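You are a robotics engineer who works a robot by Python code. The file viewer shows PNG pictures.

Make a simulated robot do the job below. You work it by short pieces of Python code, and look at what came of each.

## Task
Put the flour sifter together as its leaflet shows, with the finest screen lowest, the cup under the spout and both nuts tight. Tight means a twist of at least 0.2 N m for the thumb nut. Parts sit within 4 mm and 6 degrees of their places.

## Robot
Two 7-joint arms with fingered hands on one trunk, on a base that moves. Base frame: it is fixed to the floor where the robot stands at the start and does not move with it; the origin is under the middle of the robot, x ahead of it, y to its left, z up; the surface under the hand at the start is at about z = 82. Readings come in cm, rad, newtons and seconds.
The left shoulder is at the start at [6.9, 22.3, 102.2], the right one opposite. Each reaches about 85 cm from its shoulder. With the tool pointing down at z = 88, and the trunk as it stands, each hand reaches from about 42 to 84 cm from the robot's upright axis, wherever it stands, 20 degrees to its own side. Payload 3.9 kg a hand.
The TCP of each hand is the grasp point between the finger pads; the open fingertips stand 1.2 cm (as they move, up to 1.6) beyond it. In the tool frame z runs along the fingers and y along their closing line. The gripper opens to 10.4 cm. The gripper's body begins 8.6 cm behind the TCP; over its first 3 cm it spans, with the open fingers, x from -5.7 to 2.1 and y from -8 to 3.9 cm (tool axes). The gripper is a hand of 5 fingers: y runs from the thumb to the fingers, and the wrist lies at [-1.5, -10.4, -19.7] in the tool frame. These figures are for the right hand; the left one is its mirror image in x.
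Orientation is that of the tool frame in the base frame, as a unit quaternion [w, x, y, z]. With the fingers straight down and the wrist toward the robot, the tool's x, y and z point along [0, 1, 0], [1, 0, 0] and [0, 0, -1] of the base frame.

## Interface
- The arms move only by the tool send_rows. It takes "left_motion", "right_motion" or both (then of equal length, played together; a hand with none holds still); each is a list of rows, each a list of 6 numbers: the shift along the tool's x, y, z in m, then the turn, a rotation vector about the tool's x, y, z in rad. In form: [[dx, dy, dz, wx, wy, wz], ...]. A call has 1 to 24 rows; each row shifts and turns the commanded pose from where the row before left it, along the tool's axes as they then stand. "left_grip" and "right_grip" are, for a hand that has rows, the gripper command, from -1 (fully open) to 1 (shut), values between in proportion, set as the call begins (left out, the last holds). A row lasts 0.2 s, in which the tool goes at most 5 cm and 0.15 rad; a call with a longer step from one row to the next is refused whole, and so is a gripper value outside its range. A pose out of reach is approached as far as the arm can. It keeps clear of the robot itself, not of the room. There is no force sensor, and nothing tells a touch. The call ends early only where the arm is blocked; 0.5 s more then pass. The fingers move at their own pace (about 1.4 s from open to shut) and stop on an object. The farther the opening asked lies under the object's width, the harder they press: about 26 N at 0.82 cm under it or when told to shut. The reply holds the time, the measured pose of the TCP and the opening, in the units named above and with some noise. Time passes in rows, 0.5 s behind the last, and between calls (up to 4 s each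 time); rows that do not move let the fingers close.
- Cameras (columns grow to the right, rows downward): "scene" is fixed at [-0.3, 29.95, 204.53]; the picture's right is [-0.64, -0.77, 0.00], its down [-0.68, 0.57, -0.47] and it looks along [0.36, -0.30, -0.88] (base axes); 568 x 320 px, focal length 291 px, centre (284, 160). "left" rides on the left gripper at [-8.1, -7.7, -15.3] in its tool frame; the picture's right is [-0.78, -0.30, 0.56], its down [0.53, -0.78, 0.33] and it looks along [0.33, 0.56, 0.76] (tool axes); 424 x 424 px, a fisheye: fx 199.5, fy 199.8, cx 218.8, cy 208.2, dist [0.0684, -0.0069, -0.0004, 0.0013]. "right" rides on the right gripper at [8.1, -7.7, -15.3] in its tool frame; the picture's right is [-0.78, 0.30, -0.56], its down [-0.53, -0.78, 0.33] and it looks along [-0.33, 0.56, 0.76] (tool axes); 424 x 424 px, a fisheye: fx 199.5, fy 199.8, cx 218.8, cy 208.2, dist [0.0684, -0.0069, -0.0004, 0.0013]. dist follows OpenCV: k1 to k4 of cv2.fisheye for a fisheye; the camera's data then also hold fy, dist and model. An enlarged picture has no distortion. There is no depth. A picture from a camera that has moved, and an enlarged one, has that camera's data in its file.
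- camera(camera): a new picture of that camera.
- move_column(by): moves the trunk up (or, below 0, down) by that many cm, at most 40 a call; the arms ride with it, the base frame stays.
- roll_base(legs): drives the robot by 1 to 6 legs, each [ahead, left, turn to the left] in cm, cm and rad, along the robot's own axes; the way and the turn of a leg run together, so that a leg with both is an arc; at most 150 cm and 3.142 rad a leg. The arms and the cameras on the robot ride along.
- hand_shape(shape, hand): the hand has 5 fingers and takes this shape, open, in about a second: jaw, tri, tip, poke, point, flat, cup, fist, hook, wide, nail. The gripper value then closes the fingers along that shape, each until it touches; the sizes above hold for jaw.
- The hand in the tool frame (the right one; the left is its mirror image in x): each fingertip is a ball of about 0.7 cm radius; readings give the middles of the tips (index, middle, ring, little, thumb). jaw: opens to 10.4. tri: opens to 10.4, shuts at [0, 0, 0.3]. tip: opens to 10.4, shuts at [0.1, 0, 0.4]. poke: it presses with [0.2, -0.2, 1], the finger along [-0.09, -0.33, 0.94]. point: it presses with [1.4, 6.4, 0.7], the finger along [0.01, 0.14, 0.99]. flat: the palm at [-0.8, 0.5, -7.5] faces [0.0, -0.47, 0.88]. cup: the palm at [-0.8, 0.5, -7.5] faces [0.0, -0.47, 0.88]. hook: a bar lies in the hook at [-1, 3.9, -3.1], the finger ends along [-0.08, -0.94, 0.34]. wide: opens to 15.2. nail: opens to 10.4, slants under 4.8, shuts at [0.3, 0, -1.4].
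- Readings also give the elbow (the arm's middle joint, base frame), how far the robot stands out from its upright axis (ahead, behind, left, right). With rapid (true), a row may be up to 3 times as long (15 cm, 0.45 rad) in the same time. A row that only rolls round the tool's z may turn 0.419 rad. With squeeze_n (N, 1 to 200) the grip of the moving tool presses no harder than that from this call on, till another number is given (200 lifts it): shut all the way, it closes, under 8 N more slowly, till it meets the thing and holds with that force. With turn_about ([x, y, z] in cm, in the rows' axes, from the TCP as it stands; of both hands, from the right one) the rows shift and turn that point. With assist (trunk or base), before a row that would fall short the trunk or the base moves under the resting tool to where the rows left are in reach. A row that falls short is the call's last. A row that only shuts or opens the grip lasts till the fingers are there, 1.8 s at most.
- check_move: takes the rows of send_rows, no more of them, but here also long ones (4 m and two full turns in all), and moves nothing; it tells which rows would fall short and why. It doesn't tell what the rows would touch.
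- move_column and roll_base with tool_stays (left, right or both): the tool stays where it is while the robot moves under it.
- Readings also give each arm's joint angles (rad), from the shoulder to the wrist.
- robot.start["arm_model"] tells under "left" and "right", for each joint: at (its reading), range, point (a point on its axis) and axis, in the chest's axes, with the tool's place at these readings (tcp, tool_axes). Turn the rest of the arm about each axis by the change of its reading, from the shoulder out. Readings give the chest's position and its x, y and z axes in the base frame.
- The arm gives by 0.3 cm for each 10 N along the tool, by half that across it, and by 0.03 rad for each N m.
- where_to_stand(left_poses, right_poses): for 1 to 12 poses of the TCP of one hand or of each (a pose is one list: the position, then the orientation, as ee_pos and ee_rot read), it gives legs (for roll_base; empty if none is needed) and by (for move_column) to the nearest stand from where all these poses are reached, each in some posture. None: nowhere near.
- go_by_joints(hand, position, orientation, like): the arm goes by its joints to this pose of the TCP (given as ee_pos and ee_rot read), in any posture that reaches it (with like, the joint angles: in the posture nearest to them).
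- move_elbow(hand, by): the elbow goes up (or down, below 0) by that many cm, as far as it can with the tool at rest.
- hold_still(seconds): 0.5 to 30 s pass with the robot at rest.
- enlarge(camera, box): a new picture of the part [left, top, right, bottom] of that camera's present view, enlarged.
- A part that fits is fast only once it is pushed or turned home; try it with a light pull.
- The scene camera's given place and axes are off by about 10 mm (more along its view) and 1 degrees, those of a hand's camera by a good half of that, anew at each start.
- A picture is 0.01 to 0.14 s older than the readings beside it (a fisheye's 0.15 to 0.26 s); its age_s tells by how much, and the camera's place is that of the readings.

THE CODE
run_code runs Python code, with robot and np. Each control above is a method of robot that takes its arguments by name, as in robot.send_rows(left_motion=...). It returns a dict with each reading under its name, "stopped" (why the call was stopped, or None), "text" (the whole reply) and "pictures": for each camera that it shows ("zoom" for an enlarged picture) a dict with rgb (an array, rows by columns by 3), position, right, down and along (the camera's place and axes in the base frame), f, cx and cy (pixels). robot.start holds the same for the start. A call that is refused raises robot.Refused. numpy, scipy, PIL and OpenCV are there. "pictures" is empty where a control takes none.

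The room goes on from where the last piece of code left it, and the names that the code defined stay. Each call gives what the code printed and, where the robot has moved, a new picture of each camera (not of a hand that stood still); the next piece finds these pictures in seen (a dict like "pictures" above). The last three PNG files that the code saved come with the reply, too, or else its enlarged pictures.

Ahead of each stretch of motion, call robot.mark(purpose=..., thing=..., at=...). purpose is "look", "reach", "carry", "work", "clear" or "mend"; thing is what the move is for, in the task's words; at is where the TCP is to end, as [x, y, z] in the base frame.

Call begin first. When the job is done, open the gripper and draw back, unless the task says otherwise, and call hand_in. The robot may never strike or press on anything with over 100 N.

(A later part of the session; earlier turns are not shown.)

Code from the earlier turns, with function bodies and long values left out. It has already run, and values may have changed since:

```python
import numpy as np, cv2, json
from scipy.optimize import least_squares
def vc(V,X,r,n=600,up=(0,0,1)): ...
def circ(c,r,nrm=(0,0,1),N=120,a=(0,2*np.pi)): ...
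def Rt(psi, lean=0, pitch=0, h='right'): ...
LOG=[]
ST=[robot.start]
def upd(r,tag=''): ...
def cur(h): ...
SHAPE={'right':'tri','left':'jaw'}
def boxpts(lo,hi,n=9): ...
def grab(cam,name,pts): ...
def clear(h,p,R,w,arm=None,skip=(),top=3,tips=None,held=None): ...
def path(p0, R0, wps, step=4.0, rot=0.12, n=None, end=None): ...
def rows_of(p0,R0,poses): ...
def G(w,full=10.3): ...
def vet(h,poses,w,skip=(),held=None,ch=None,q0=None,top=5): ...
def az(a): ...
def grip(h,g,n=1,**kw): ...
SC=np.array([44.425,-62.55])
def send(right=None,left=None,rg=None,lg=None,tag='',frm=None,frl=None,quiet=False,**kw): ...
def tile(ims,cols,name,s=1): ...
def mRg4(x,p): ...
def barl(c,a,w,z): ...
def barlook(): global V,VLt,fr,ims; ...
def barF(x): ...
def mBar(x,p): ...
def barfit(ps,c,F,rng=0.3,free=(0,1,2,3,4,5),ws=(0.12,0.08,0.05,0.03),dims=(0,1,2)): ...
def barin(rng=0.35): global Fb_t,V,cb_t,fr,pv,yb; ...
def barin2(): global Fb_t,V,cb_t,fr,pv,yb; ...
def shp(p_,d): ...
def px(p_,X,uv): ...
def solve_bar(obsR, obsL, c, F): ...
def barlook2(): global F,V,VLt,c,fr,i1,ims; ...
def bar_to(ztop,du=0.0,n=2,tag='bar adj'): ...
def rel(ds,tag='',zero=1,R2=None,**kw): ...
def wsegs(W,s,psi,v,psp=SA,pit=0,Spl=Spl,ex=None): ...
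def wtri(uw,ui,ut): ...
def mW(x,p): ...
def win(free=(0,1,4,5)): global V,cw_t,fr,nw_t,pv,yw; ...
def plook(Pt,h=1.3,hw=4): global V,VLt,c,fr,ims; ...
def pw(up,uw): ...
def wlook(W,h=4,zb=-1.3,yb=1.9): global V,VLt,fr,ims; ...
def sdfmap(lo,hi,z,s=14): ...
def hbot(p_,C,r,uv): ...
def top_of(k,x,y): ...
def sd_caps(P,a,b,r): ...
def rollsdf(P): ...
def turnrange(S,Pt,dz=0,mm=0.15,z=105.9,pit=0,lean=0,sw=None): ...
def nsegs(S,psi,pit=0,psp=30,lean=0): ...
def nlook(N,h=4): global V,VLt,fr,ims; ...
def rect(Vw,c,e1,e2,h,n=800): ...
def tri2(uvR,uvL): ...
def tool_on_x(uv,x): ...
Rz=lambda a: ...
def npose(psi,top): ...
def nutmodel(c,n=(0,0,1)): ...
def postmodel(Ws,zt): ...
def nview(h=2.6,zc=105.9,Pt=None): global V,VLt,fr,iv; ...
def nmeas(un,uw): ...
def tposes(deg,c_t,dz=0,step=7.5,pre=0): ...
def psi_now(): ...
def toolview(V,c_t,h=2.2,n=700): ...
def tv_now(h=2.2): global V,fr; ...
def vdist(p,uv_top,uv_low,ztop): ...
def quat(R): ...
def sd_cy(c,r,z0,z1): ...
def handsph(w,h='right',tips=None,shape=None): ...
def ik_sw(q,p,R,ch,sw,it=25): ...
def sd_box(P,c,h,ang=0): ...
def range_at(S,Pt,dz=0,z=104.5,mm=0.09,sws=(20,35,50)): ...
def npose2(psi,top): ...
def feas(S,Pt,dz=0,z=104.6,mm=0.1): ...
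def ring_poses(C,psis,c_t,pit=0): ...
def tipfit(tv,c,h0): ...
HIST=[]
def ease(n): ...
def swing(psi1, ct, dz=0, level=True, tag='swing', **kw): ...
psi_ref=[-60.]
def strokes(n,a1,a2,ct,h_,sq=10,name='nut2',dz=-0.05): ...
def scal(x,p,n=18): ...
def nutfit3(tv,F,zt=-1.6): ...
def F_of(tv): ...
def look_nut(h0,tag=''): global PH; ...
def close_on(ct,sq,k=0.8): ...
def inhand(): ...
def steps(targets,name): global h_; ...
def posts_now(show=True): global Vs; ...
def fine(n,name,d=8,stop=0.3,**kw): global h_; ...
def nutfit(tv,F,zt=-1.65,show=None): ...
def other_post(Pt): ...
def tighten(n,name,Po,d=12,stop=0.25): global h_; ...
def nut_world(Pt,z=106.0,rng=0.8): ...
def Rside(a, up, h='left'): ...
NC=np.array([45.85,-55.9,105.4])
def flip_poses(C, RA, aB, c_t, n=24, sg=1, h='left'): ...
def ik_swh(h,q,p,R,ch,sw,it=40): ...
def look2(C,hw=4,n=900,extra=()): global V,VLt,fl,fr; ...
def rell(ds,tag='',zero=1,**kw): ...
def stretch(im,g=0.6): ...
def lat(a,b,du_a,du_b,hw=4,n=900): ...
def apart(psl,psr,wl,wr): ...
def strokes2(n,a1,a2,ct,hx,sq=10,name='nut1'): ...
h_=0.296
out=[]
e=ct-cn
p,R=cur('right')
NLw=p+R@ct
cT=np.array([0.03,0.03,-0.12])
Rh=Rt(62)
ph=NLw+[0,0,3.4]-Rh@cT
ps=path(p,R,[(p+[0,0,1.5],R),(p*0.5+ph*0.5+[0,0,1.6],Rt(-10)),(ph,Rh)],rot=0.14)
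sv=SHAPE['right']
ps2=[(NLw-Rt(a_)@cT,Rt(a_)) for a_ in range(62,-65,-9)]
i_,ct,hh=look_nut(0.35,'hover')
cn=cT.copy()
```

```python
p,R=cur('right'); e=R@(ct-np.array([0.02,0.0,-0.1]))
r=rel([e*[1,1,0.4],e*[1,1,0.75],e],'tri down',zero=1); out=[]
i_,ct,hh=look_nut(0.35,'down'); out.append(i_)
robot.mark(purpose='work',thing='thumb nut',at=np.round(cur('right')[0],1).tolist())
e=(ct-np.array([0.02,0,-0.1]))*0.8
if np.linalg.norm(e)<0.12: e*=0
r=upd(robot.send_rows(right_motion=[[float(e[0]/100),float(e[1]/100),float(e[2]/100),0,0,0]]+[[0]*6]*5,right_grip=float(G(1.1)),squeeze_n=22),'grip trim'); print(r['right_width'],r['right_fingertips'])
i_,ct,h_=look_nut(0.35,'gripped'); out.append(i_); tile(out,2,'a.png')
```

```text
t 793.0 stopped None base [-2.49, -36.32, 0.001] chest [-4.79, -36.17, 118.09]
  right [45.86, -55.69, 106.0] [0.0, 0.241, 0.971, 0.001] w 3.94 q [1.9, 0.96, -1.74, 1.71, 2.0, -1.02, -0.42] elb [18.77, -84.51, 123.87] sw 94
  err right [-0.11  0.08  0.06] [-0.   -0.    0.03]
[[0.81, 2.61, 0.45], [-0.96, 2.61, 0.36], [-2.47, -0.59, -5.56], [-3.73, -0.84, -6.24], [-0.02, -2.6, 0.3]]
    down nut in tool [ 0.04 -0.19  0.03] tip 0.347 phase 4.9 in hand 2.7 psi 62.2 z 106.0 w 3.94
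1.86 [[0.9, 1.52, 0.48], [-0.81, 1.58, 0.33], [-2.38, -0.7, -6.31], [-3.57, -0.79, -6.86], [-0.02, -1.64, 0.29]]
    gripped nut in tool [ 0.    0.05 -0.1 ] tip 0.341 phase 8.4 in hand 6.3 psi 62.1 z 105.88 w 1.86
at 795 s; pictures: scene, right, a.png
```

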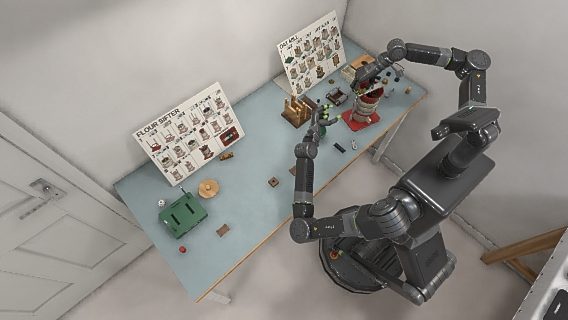

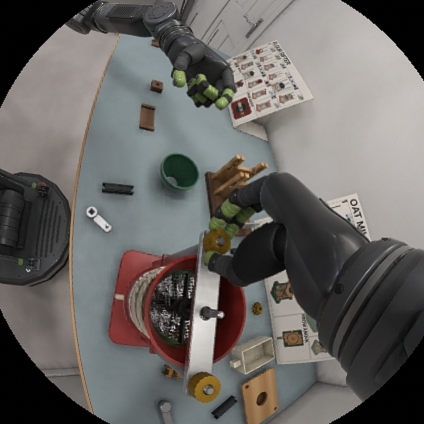

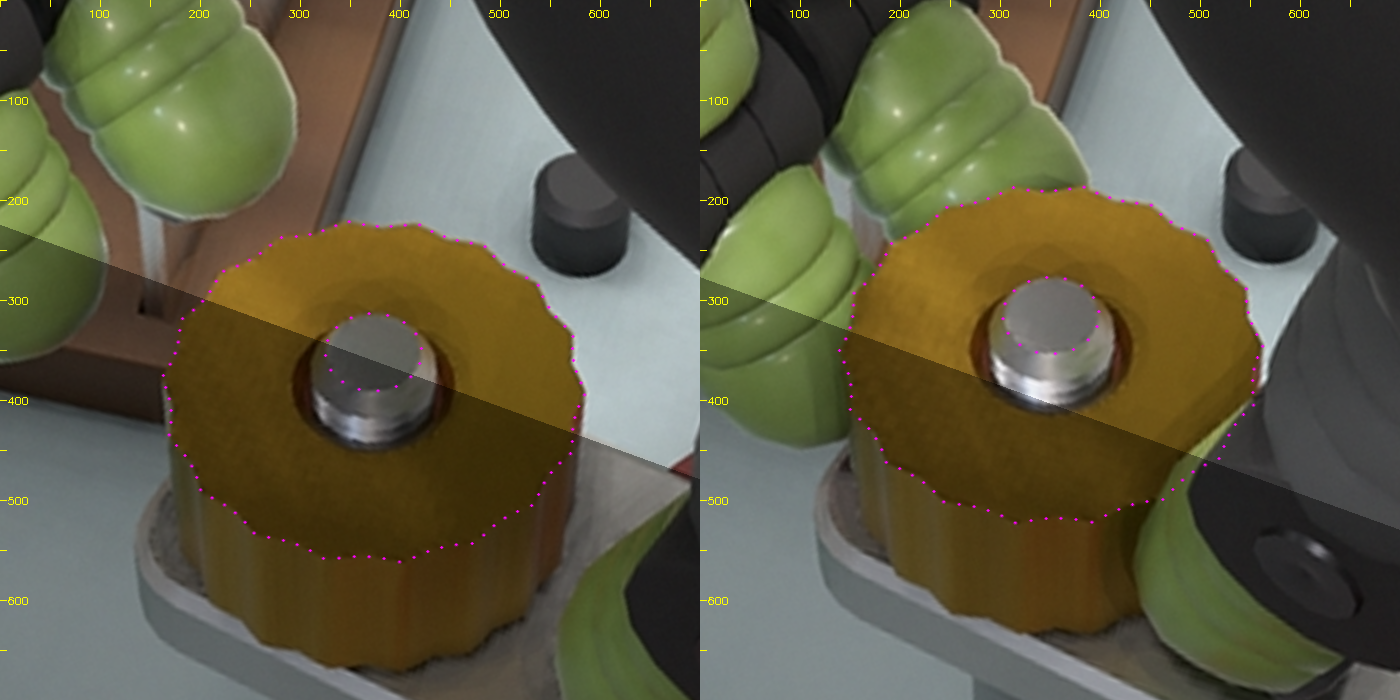

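```python
cn=np.array([0.0,0.02,-0.1])
def watch():
    Cw=np.array([44.4,-62.6,102.5]); Vl=grab('left','tmpl',boxpts(Cw-[7,9,3],Cw+[7,9,4],3)); return vc(Vl,Cw,9,600)['rgb']
W0=watch(); LAG=[0.0]
def tight2(ds,name,maxlag=22):
    global h_
    for d in ds:
        b=HIST[-1][4]; a0=HIST[-1][5]; p,R=cur('right'); C=p+R@cn; m=int(np.ceil(d/5)); ps=[(C+Rz(-d*f)@(p-C),Rz(-d*f)@R) for f in list(np.arange(1,m+1)/m)+[1,1]]
        r=send(right=ps,frm=(p,R),tag=name+' tighten',quiet=True); psi_ref[0]-=d; print('   ',r['right_width'],r['right_fingertips'][0],r['right_fingertips'][1],r['right_fingertips'][4])
        i_,ct,h_=look_nut(h_,'fine'); out.append(i_); lag=(d-(b-HIST[-1][4])+4)%20-4; LAG[0]+=lag
        print('    nut turned %.1f of %d; lag in all %.1f; wrist turned %.1f'%(d-lag,d,LAG[0],(a0-HIST[-1][5]+180)%360-180))
        if LAG[0]>maxlag or lag>0.5*d or r['stopped']: break
    W=watch(); tile([cv2.resize(i,(600,600),interpolation=cv2.INTER_AREA) for i in out[-3:]]+[W0,W,cv2.absdiff(W,W0)],3,'a.png')
out=[]; tight2([30,20,15,15],'nut1')
```

```text
err right [-0.14  0.09 -0.05] [-0.25 -0.22 -0.04]
    1.83 [0.87, 1.49, 0.28] [-0.81, 1.58, 0.33] [-0.11, -1.72, 0.2]
    fine nut in tool [-0.09  0.03 -0.08] tip 0.346 phase 5.3 in hand 13.3 psi 32.1 z 105.83 w 1.83
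    nut turned 23.1 of 30; lag in all 6.9; wrist turned 30.0
  err right [-0.02 -0.03  0.01] [-0.05  0.03  0.23]
    1.82 [0.93, 1.63, 0.32] [-0.81, 1.58, 0.33] [0.03, -1.67, 0.28]
    fine nut in tool [-0.03  0.02 -0.09] tip 0.356 phase 4.6 in hand 12.3 psi 12.3 z 105.84 w 1.82
    nut turned 20.8 of 20; lag in all 6.2; wrist turned 19.8
  err right [ 0.    0.   -0.01] [0.35 0.27 0.07]
    1.81 [0.93, 1.63, 0.32] [-0.81, 1.58, 0.33] [0.03, -1.67, 0.28]
    fine nut in tool [-0.02  0.   -0.08] tip 0.366 phase 9.6 in hand 12.4 psi -2.9 z 105.83 w 1.81
    nut turned 15.0 of 15; lag in all 6.2; wrist turned 15.1
  err right [ 0.01  0.05 -0.01] [-0.05 -0.16  0.03]
    1.78 [0.91, 1.49, 0.38] [-0.81, 1.58, 0.33] [0.03, -1.67, 0.28]
    fine nut in tool [-0.06  0.   -0.09] tip 0.359 phase 17.2 in hand 15.1 psi -17.8 z 105.82 w 1.78
    nut turned 12.3 of 15; lag in all 8.8; wrist turned 15.0
at 800 s; pictures: scene, right, a.png
```

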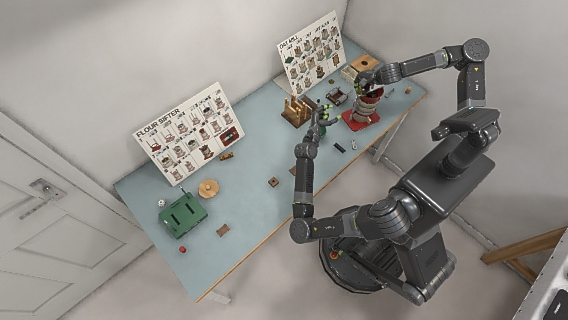

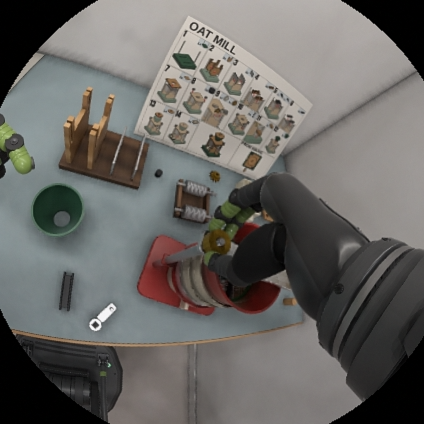

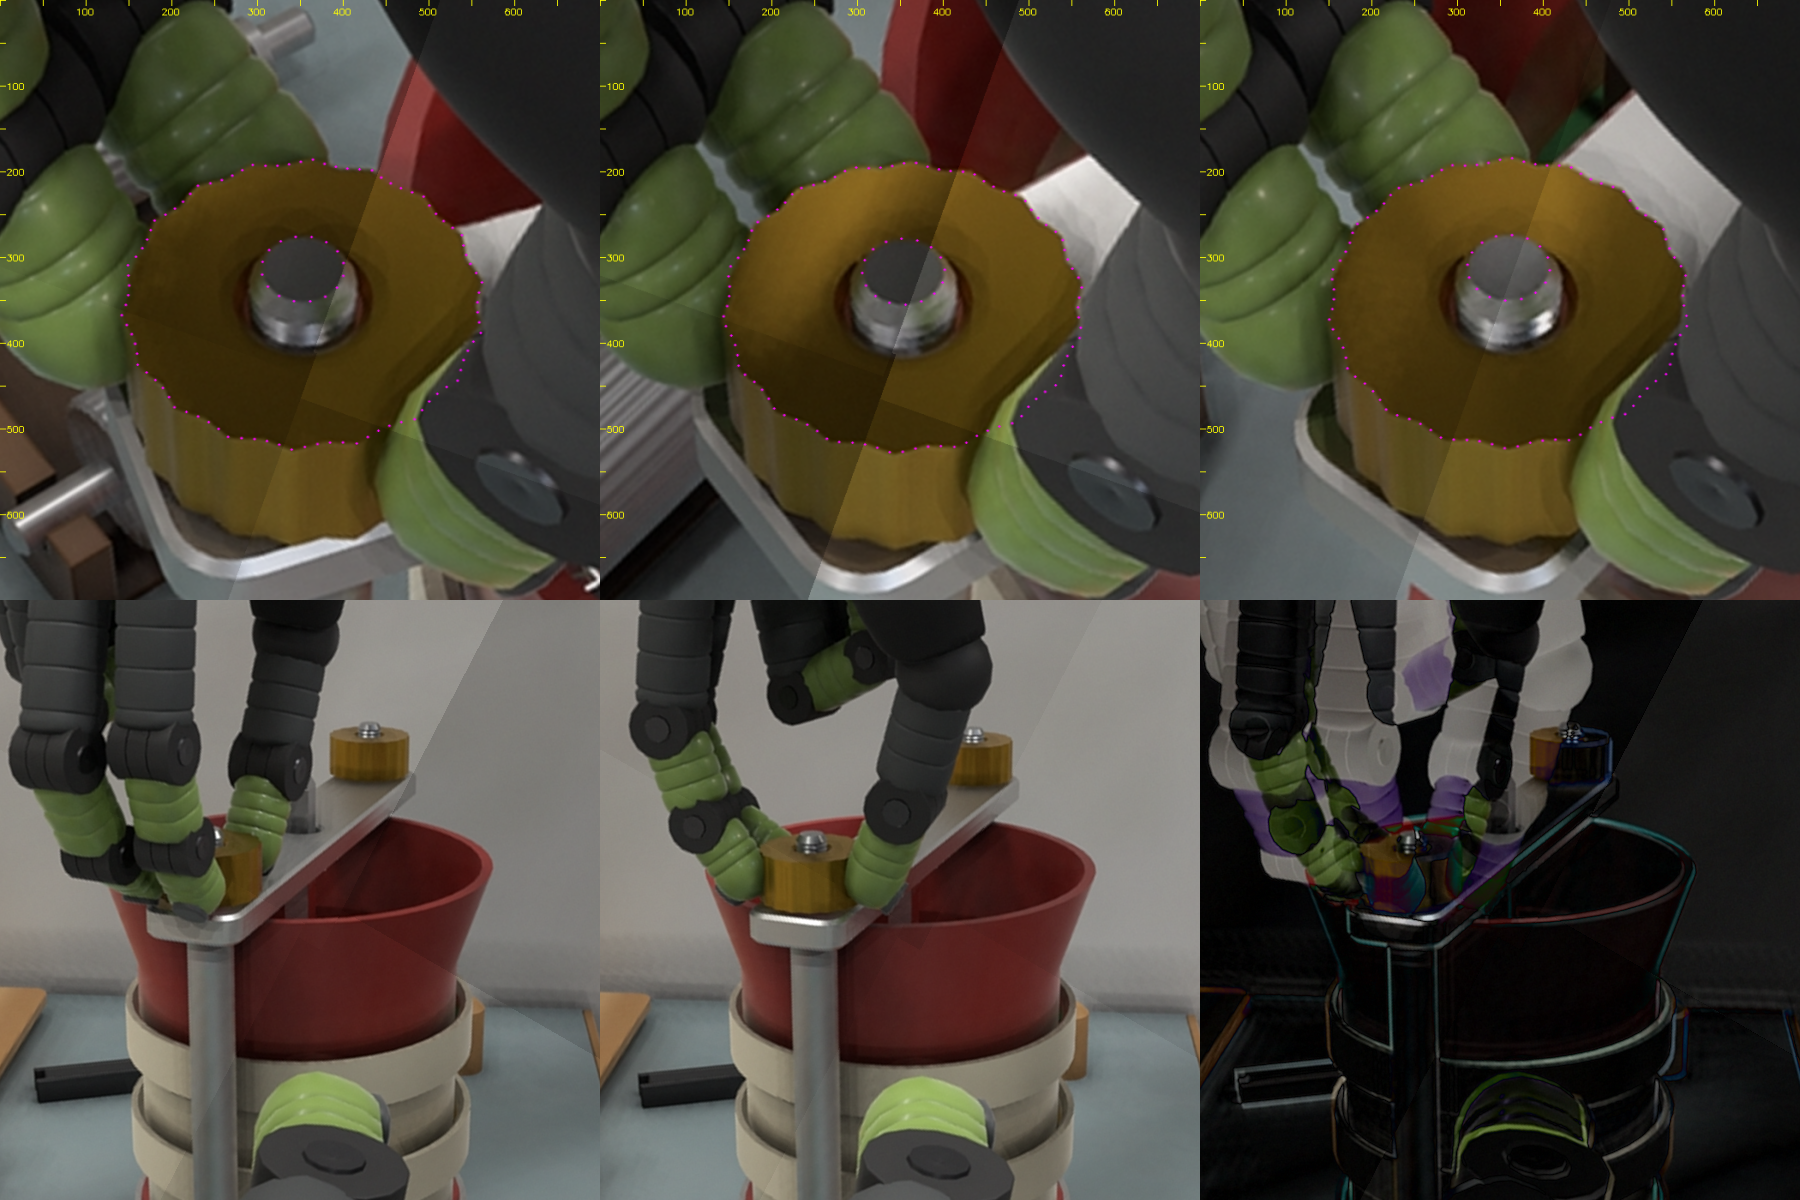

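```python
tight2([12,12,10,10],'nut1',maxlag=28)
```

```text
err right [0.05 0.03 0.06] [-0.14 -0.21 -0.12]
    1.81 [0.91, 1.49, 0.38] [-0.81, 1.58, 0.33] [-0.11, -1.71, 0.26]
    fine nut in tool [-0.12 -0.01 -0.12] tip 0.368 phase 9.5 in hand 19.3 psi -29.8 z 105.88 w 1.81
    nut turned 7.8 of 12; lag in all 13.1; wrist turned 12.0
  err right [-0.02 -0.   -0.01] [0.23 0.08 0.36]
    1.8 [0.91, 1.49, 0.38] [-0.81, 1.58, 0.33] [0.01, -1.7, 0.22]
    fine nut in tool [-0.12  0.02 -0.11] tip 0.364 phase 18.3 in hand 19.8 psi -41.5 z 105.87 w 1.8
    nut turned 11.2 of 12; lag in all 13.9; wrist turned 11.7
  err right [0.04 0.04 0.04] [-0.1  -0.03 -0.09]
    1.55 [0.79, 1.22, 0.26] [-1.05, 1.45, 0.34] [0.8, -1.38, 0.18]
    fine nut in tool [-0.16  0.05 -0.05] tip 0.366 phase 10.2 in hand 1.9 psi -51.6 z 105.91 w 1.55
    nut turned 8.0 of 10; lag in all 15.8; wrist turned 10.1
  err right [0.14 0.06 0.05] [-0.1  -0.04 -0.08]
    1.54 [0.9, 1.24, 0.33] [-0.85, 1.6, 0.48] [0.28, -1.48, 0.4]
    fine nut in tool [-0.3   0.06 -0.02] tip 0.366 phase 10.5 in hand 12.2 psi -61.7 z 105.96 w 1.54
    nut turned -0.2 of 10; lag in all 26.1; wrist turned 10.1
at 805 s; pictures: scene, right, a.png
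```

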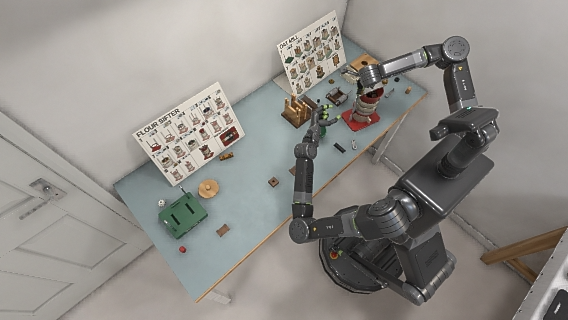

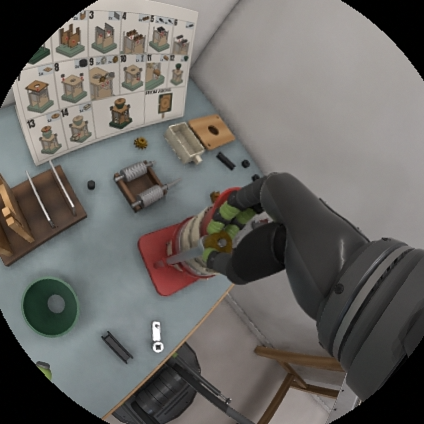

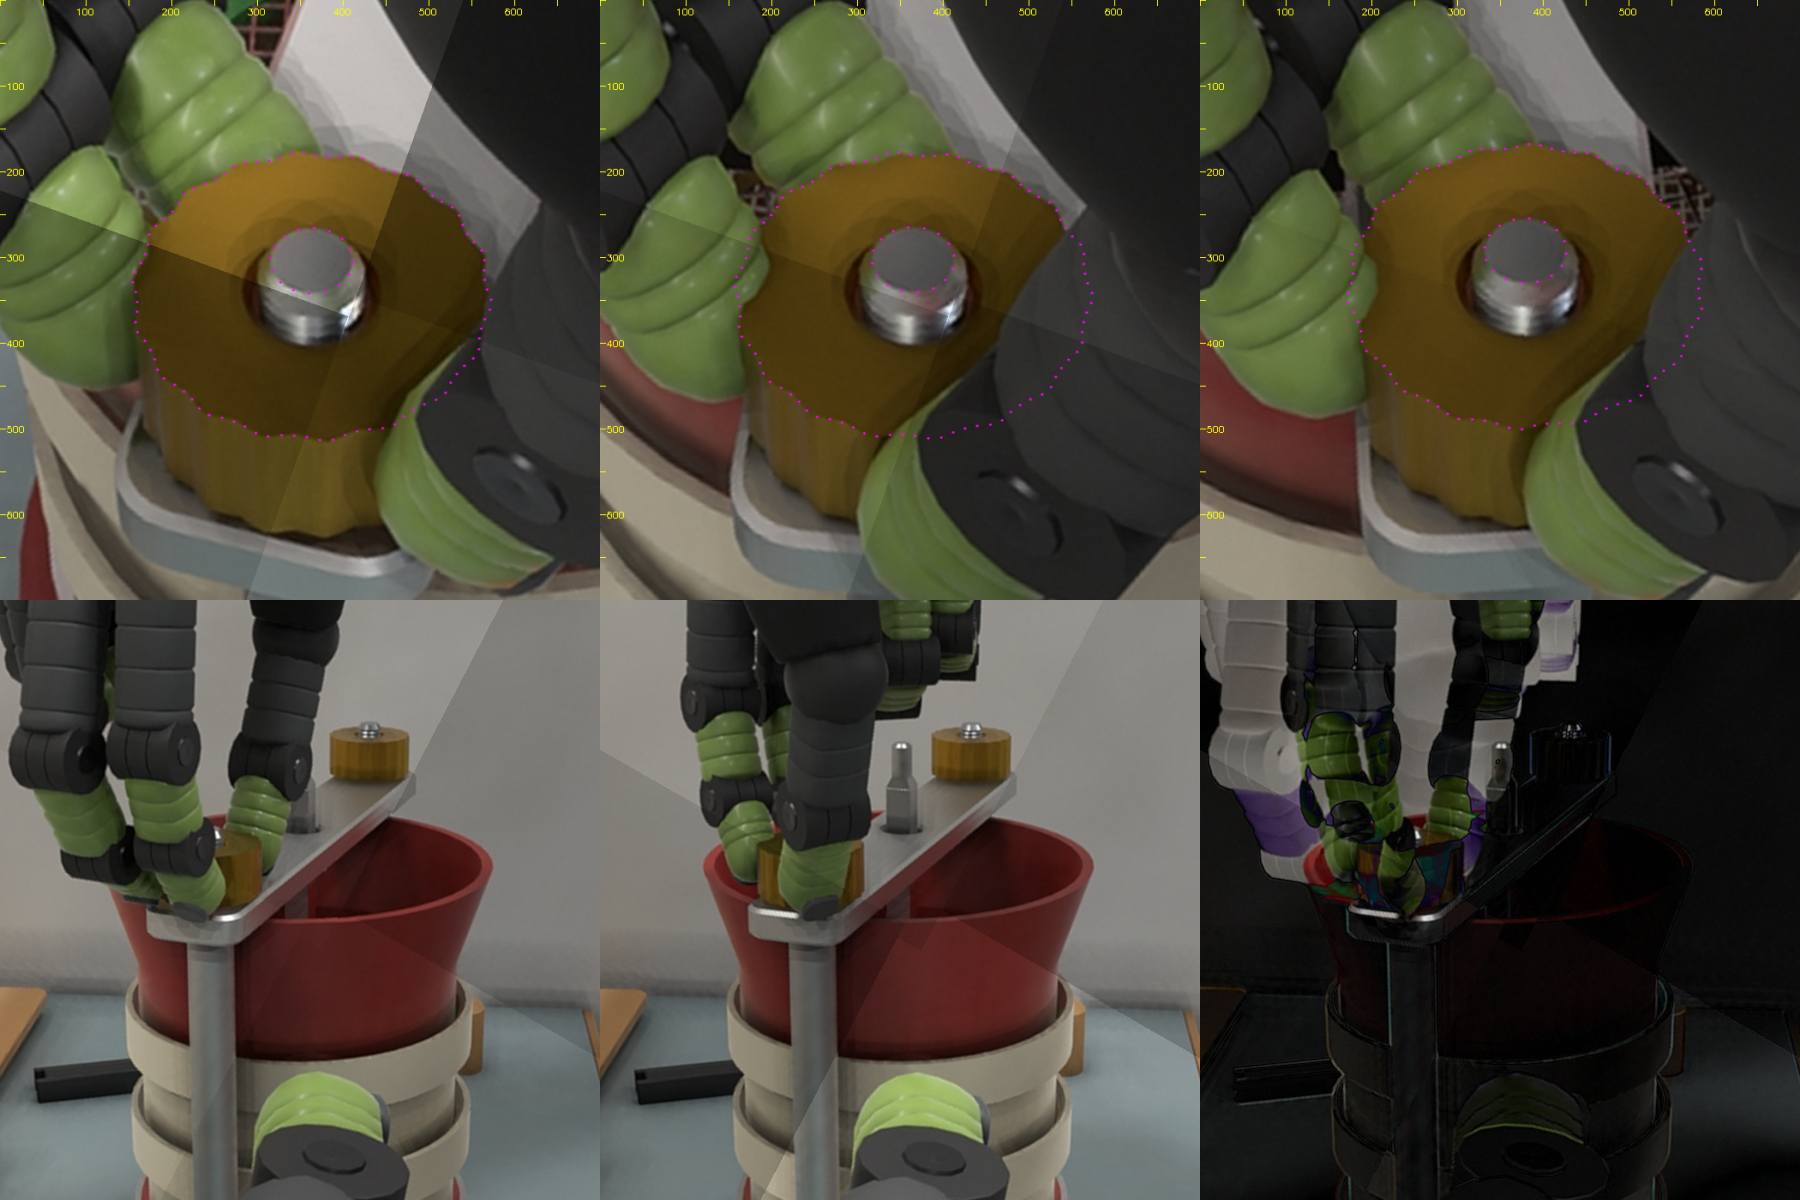

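```python
BOXES=[[20,150,130,260],[110,130,220,240],[60,30,170,140],[160,30,270,140],[60,270,170,380],[130,300,240,410],[230,300,320,390],[260,60,370,170]]
def snap(cam='right'):
    return [robot.enlarge(camera=cam,box=b)['pictures']['zoom'] for b in BOXES]
def depth_of(o,d):
    # nearest hit of table top, leaflets, walls or floor
    t=np.full(len(d),1e9)
    with np.errstate(divide='ignore',invalid='ignore'):
        tt=(83-o[2])/d[:,2]; P=o+d*tt[:,None]; ok=(tt>0)&(P[:,0]>28.4-0.042*P[:,1])&(P[:,0]<76)&(P[:,1]>-104); t[ok]=tt[ok]
        for ax,v in ((0,80.),(1,-105.),(2,0.)):
            tt=(v-o[ax])/d[:,ax]; ok=(tt>0)&(tt<t); t[ok]=tt[ok]
    return np.minimum(t,300)
def egomotion(A,B,show=False):
    rows=[];rhs=[];ims=[]
    for a,b in zip(A,B):
        g0=cv2.GaussianBlur(cv2.cvtColor(a['rgb'],cv2.COLOR_RGB2GRAY),(0,0),1); g1=cv2.GaussianBlur(cv2.cvtColor(b['rgb'],cv2.COLOR_RGB2GRAY),(0,0),1)
        g1=np.clip((g1-g1.mean())*g0.std()/g1.std()+g0.mean(),0,255).astype(np.uint8)
        c=cv2.goodFeaturesToTrack(g0,60,0.04,14,blockSize=7)
        if c is None: continue
        c1,st,_=cv2.calcOpticalFlowPyrLK(g0,g1,c,None,winSize=(25,25),maxLevel=2); c=c[st[:,0]==1,0]; c1=c1[st[:,0]==1,0]
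        o=np.array(a['position']); M=np.array([a['right'],a['down'],a['along']])
        def ray(c): d=np.c_[(c[:,0]-a['cx'])/a['f'],(c[:,1]-a['cy'])/a['f'],np.ones(len(c))]@M; return d/np.linalg.norm(d,axis=1,keepdims=True)
        d0,d1=ray(c),ray(c1); t=depth_of(o,d0); P=o+d0*t[:,None]
        # leave out rays through the sifter and the hand
        p_,R_=cur('right'); S=handsph(ST[0]['right_width'])[0]; Sw=np.vstack([np.c_[S[:,:3]@R_.T+p_,S[:,3]+0.7][[i for i,n_ in enumerate(handsph(2)[1]) if n_!='cam']],[[*SC,z,9] for z in (88,94,100,104)]])
        v=Sw[:,:3]-o; al=d0@v.T; keep=~np.any((al>0)&((v**2).sum(1)-al**2<Sw[:,3]**2),axis=1)
        im=a['rgb'].copy()
        for k in np.where(keep)[0]:
            d=d0[k]; e1=np.cross(d,[0.3,0.2,1]); e1/=np.linalg.norm(e1); e2=np.cross(d,e1)
            for e in (e1,e2): rows.append(np.r_[-np.cross(d,e),-e/t[k]]); rhs.append((d1[k]-d)@e)
            cv2.circle(im,tuple(int(x) for x in c[k]),3,(255,0,255),1)
        ims.append(im)
    J=np.array(rows); y=np.array(rhs); s=least_squares(lambda x:J@x-y,np.zeros(6),loss='cauchy',f_scale=2e-4)
    if show: tile(ims,4,'b.png')
    print('  turn deg',np.round(np.degrees(s.x[:3]),3),'camera shift cm',np.round(s.x[3:],3),'n',len(y)//2,'res deg %.4f'%np.degrees(np.median(abs(s.fun)))); return s.x
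A0=snap(); A1=snap(); x=egomotion(A0,A1,show=True)
```

```text
turn deg [-0.001 -0.001 -0.   ] camera shift cm [-0.001  0.001 -0.001] n 243 res deg 0.0009
at 805 s; pictures: b.png
```

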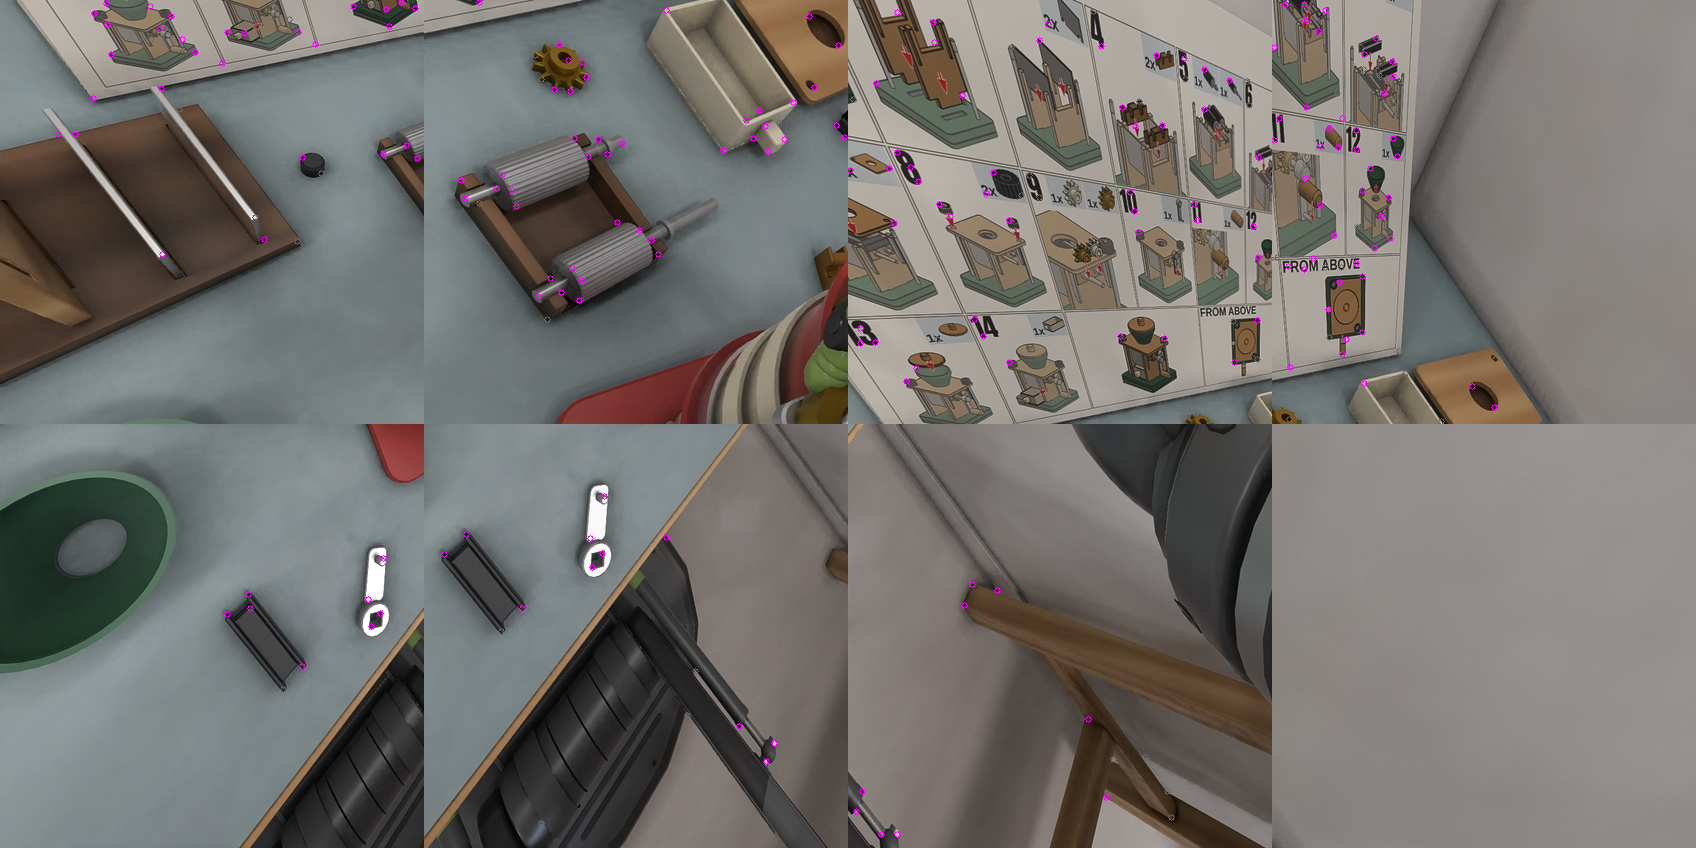

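```python
r=upd(robot.send_rows(right_motion=[[0]*6],right_grip=float(G(3.8))),'grip'); print(r['right_width'],r['right_fingertips'])
B0=snap(); x=egomotion(A1,B0)
i_,ct,h_=look_nut(0.366,'open'); tile([i_],1,'a.png')
```

```text
4.02 [[0.85, 2.67, 0.29], [-0.79, 2.56, 0.34], [-2.51, -0.65, -5.66], [-3.59, -0.84, -6.36], [-0.05, -2.82, 0.3]]
  turn deg [-0.13   0.343 -0.087] camera shift cm [-0.064 -0.144 -0.034] n 234 res deg 0.0094
    open nut in tool [ 0.01 -0.02 -0.05] tip 0.374 phase 10.5 in hand 12.4 psi -61.8 z 105.91 w 4.02
at 806 s; pictures: scene, right, a.png
```

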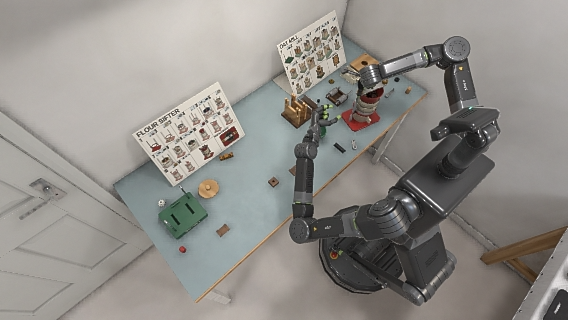

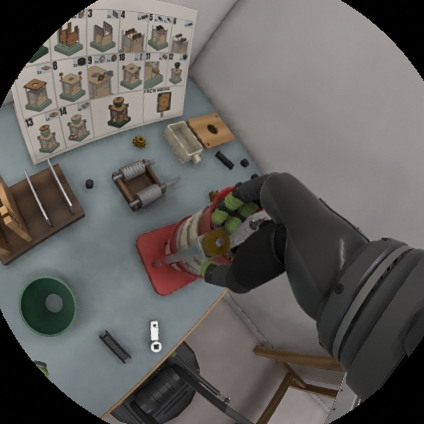

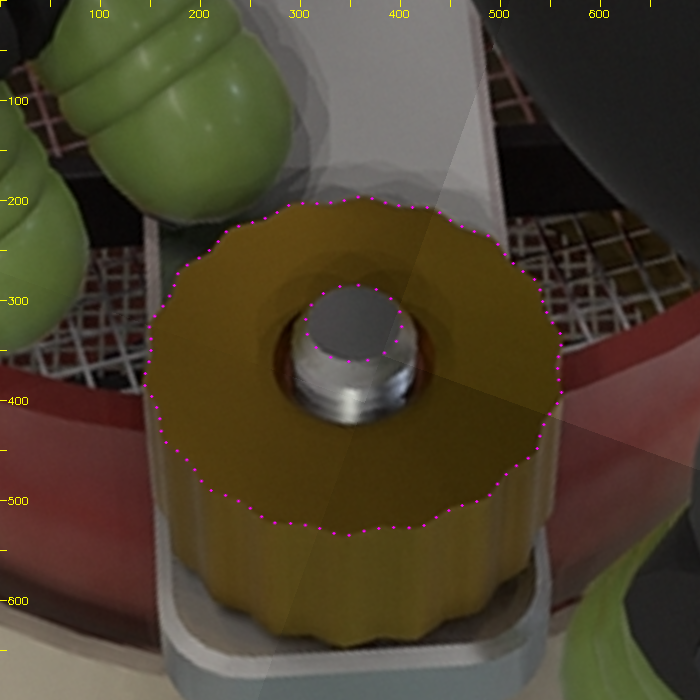

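```python
pl,Rl=cur('left'); p,R=cur('right')
ctn=np.array([0.0,-0.08,0.33]); CN=np.array([45.78,-56.03,105.4]); RB=Rside(-78,1); pB=CN-RB@ctn; hov=pB-4*RB[:,2]+[0,0,0.5]
psr=path(p,R,[(p+[0,0,2.5],R),(np.array([44.5,-60,111.5]),Rt(-45)),(np.array([42.5,-67,113]),Rt(-10))],step=3)
psl=[(pl,Rl)]*3+path(pl,Rl,[(hov-2*RB[:,2]+[0,1,0.5],RB),(hov,RB)],step=2.5); n=max(len(psl),len(psr))+1
psl+=psl[-1:]*(n-len(psl)); psr+=psr[-1:]*(n-len(psr))
q1=vet('left',psl,4.4,top=3); vet('right',psr,4,skip=('nutL','postL'),top=4); print('apart',apart(psl,psr,4.6,4),n)
ps3=path(hov,RB,[(pB,RB)],step=1.2)+[(CN-Rside(a_,1)@ctn,Rside(a_,1)) for a_ in range(-82,-127,-4)]; vet('left',ps3,4.2,skip=('nutL','postL'),q0=q1,top=3)
print(robot.check_move(left_motion=rows_of(pl,Rl,psl+[(pB,RB),ps3[-6],ps3[-1]]).tolist())['text'])
```

```text
rows 13 margin 0.28 (row 12 j2) dq 0.32 q [0.35, -0.12, -0.62, 1.89, 0.15, -0.65, 1.54] sw 5 elb [11.0, -19.0, 88.0] [(2.6, 'bar', 'thumb', 11), (2.7, 'nutL', 'thumb', 11), (3.3, 'postL', 'index', 11)]
  rows 13 margin 0.23 (row 1 j6) dq 0.15 q [2.3, 1.16, -1.9, 2.02, 1.4, -1.39, 1.02] sw 92 elb [11.0, -88.0, 127.0] [(1.4, 'bar', 'middle', 0), (2.4, 'hopper', 'index', 0), (2.8, 'shaft', 'middle', 0), (5.7, 'postR', 'middle', 9)]
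apart 12.882801477543154 13
  rows 18 margin 0.18 (row 5 j2) dq 0.48 q [0.98, 0.04, -0.88, 1.11, 2.09, -0.81, 0.26] sw 41 elb [27.0, -14.0, 100.0] [(0.4, 'bar', 'middle', 15), (1.1, 'hopper', 'thumb', 4), (4.3, 'ring1', 'little', 17)]
every row is in reach
left fingertips at the last pose, as now bent (base frame): [[48.1, -58.2, 105.5], [48.4, -52.1, 104.7], [48.5, -51.2, 103.0], [48.9, -50.6, 101.9], [43.2, -54.5, 105.5]]
at 806 s; pictures: scene
```

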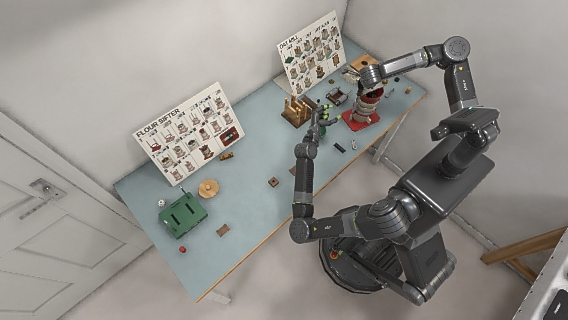

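```python
RB=Rside(-92,1); pB=CN-RB@ctn; hov=pB-3.5*RB[:,2]+[0,0,0.4]
psl=[(pl,Rl)]*3+path(pl,Rl,[(hov-2*RB[:,2]+[0,1,0.5],RB),(hov,RB)],step=2.5); psl+=psl[-1:]*(n-len(psl))
vet('left',psl,4.4,top=3)
robot.mark(purpose='reach',thing='thumb nut',at=np.round(pB,1).tolist())
r=send(right=psr,left=psl,frm=(p,R),frl=(pl,Rl),tag='left to nut1'); print(r['left_fingertips'])
NT=np.array([45.85,-55.9,105.97])
a,b=look2(NC+[0,1,0],hw=4,extra=[circ(NT,1.3)])
```

```text
rows 13 margin 0.48 (row 12 j2) dq 0.17 q [0.58, 0.08, -0.7, 1.75, 0.69, -0.53, 1.38] sw 24 elb [18.0, -12.0, 91.0] [(2.1, 'bar', 'thumb', 11), (2.3, 'nutL', 'thumb', 11), (3.0, 'postL', 'thumb', 11)]
t 809.1 stopped None base [-2.49, -36.31, 0.001] chest [-4.8, -36.33, 118.32]
  right [42.35, -67.18, 113.0] [-0.001, 0.768, 0.64, 0.001] w 4.01 q [2.3, 1.16, -1.9, 2.03, 1.4, -1.4, 1.04] elb [10.87, -87.61, 127.32] sw 92
  left [45.83, -52.57, 105.92] [-0.492, -0.506, -0.493, 0.508] w 4.52 q [0.57, 0.08, -0.7, 1.76, 0.67, -0.54, 1.39] elb [17.4, -12.89, 90.77] sw 24
  err right [-0.15 -0.18  0.  ] [ 0.16 -0.01 -0.39]
  err left [-0.16 -0.36  0.12] [-0.05  0.17  0.34]
[[-0.04, 3.05, 0.36], [0.77, -0.35, -4.74], [2.51, -0.69, -5.43], [3.56, -0.76, -6.14], [0.0, -3.1, 0.28]]
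tips [[48.73, -53.04, 105.89], [42.58, -52.77, 105.86]]
at 809 s; pictures: scene, right, left, a.png
```

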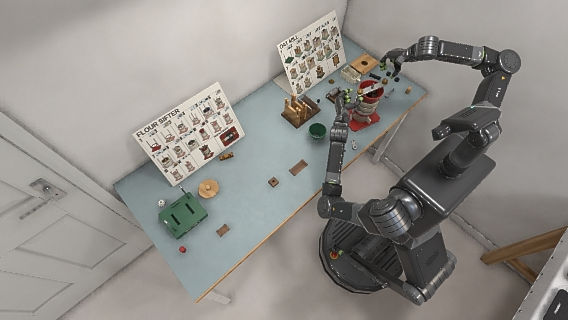

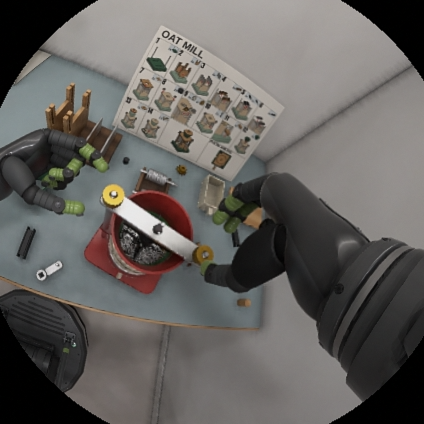

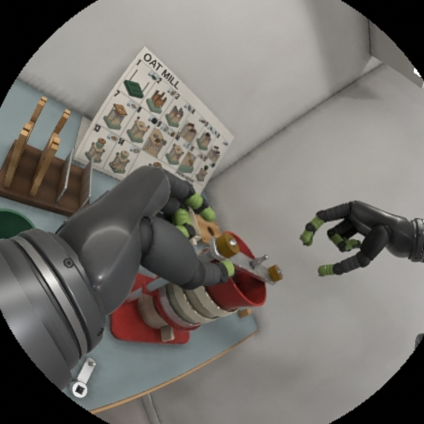

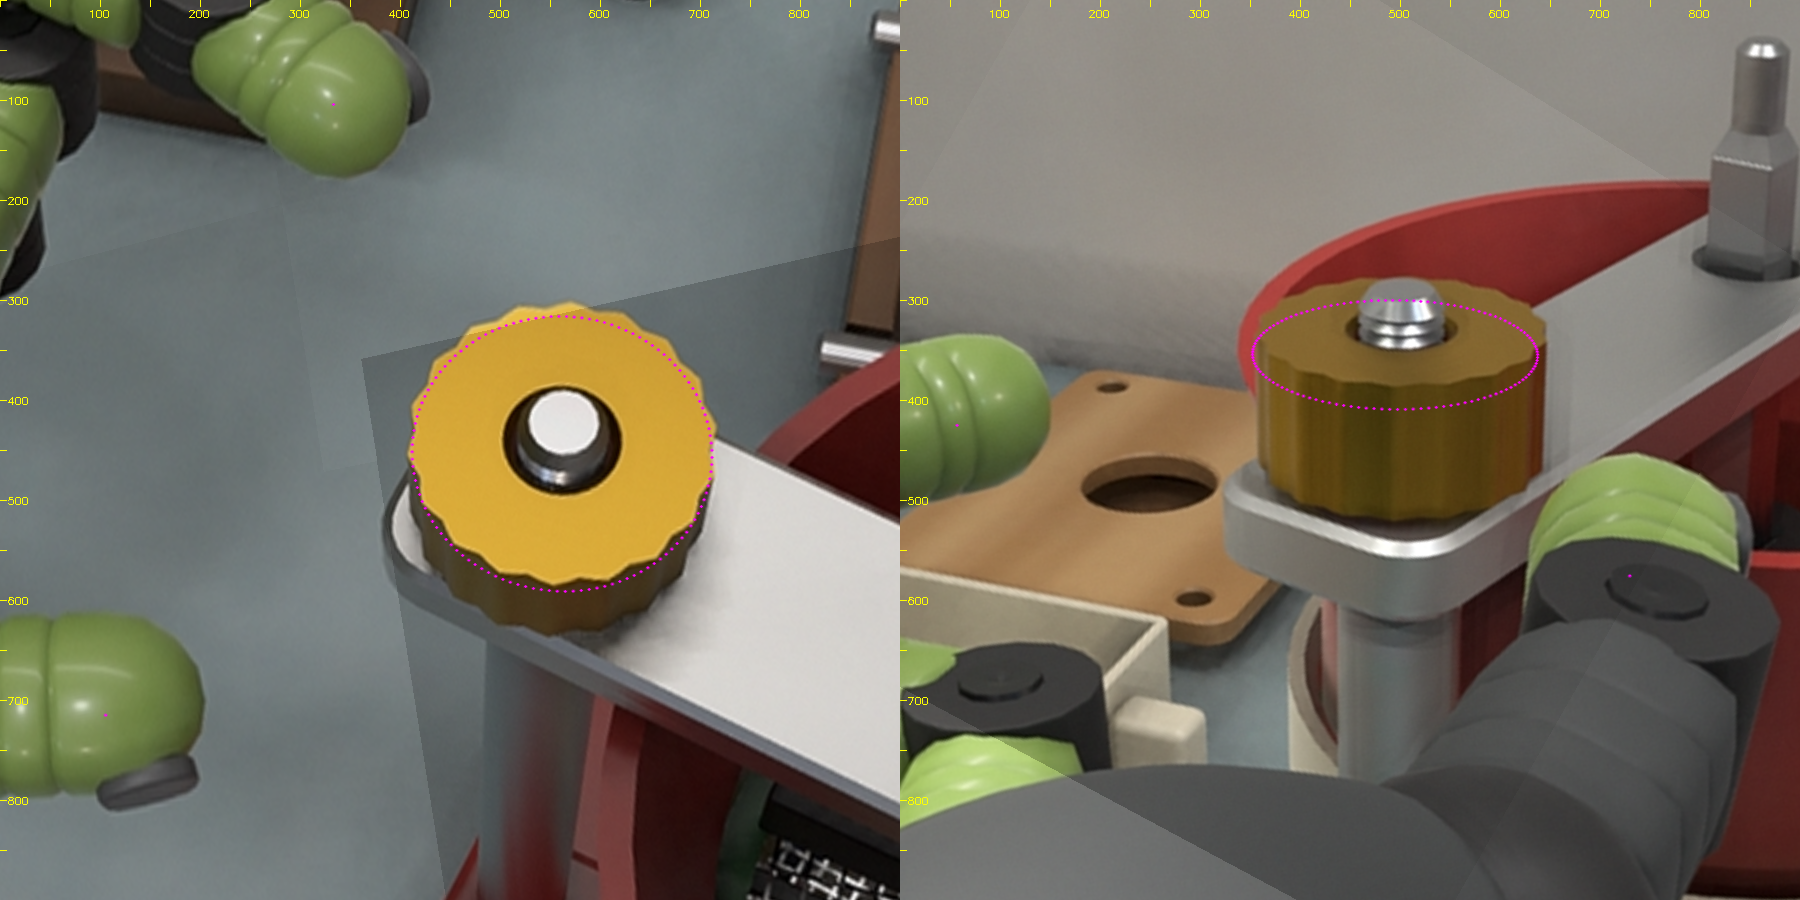

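```python
d=np.array([0.18,-3.0,-0.44])
r=rell([d*f for f in (0.15,0.45,0.75,0.93,1)],'left at nut',zero=2)
a,b=look2(NC,hw=4,extra=[circ(NT,1.3)]); im,Cw=nut_world(NT)
```

```text
t 810.6 stopped None base [-2.49, -36.32, 0.001] chest [-4.79, -36.35, 118.32]
  left [46.03, -55.51, 105.64] [-0.492, -0.507, -0.492, 0.509] w 4.52 q [0.58, -0.0, -0.71, 1.69, 0.62, -0.52, 1.38] elb [17.31, -15.11, 90.88] sw 21
  err left [0.02 0.06 0.16] [-0.06 -0.06 -0.17]
[[-0.04, 3.05, 0.36], [0.77, -0.35, -4.74], [2.51, -0.69, -5.43], [3.56, -0.76, -6.14], [0.0, -3.1, 0.28]]
tips [[49.17, -56.05, 105.41], [43.03, -55.78, 105.38]]
[ 45.8  -55.88 106.27] phase 10.4 tip 0.371
at 811 s; pictures: scene, left, a.png
```

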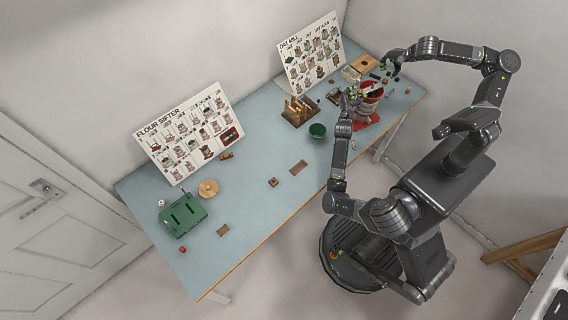

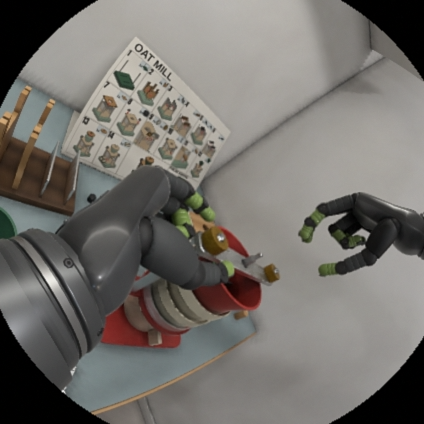

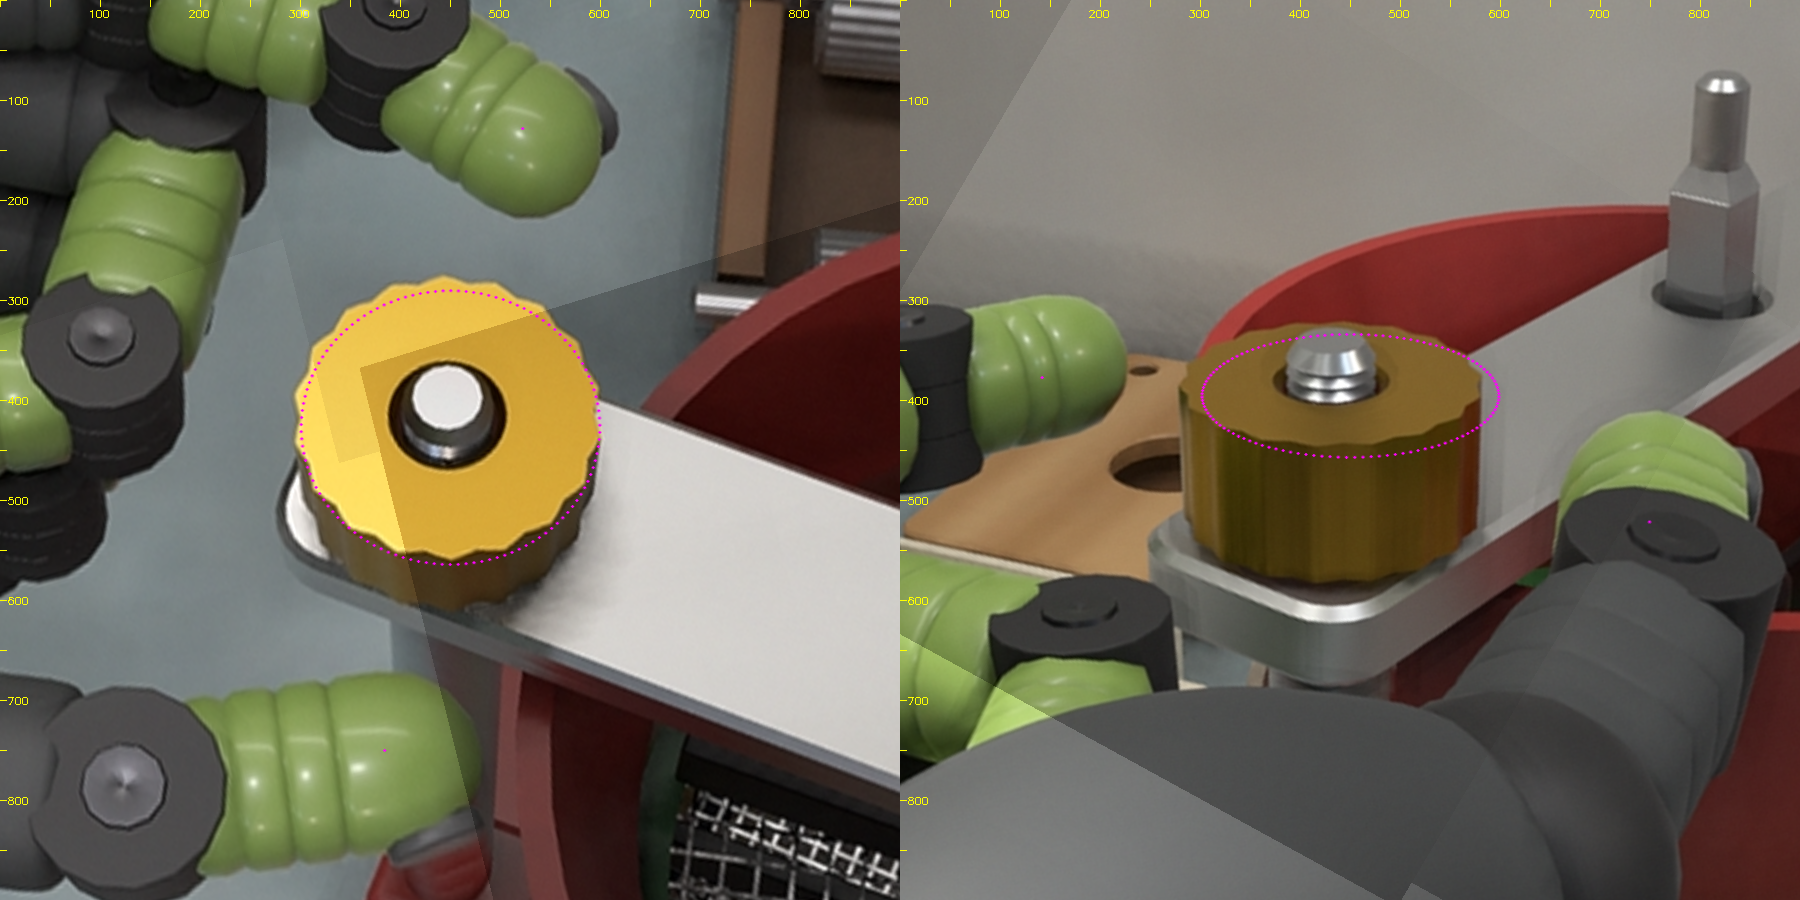

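```python
robot.mark(purpose='work',thing='thumb nut',at=[46.0,-55.7,105.5])
r=upd(robot.send_rows(left_motion=[[0,0.001,0,0,0,0]]+[[0]*6]*5,left_grip=float(G(1.1)),squeeze_n=24),'left grip'); print(r['left_width'],r['left_fingertips'],r['left_ee_pos'])
a,b=look2(NC,hw=4,extra=[circ(NT,1.3)]); im,Cw=nut_world(NT)
```

```text
1.76 [[-0.14, 1.47, 0.44], [0.81, -0.15, -5.49], [2.56, -0.67, -6.29], [3.55, -0.7, -6.84], [0.07, -1.95, 0.34]] [45.93, -55.69, 105.54]
tips [[47.34, -56.11, 105.54], [43.92, -55.91, 105.35]]
[ 45.81 -55.89 106.28] phase 10.4 tip 0.364
at 812 s; pictures: scene, left, a.png
```

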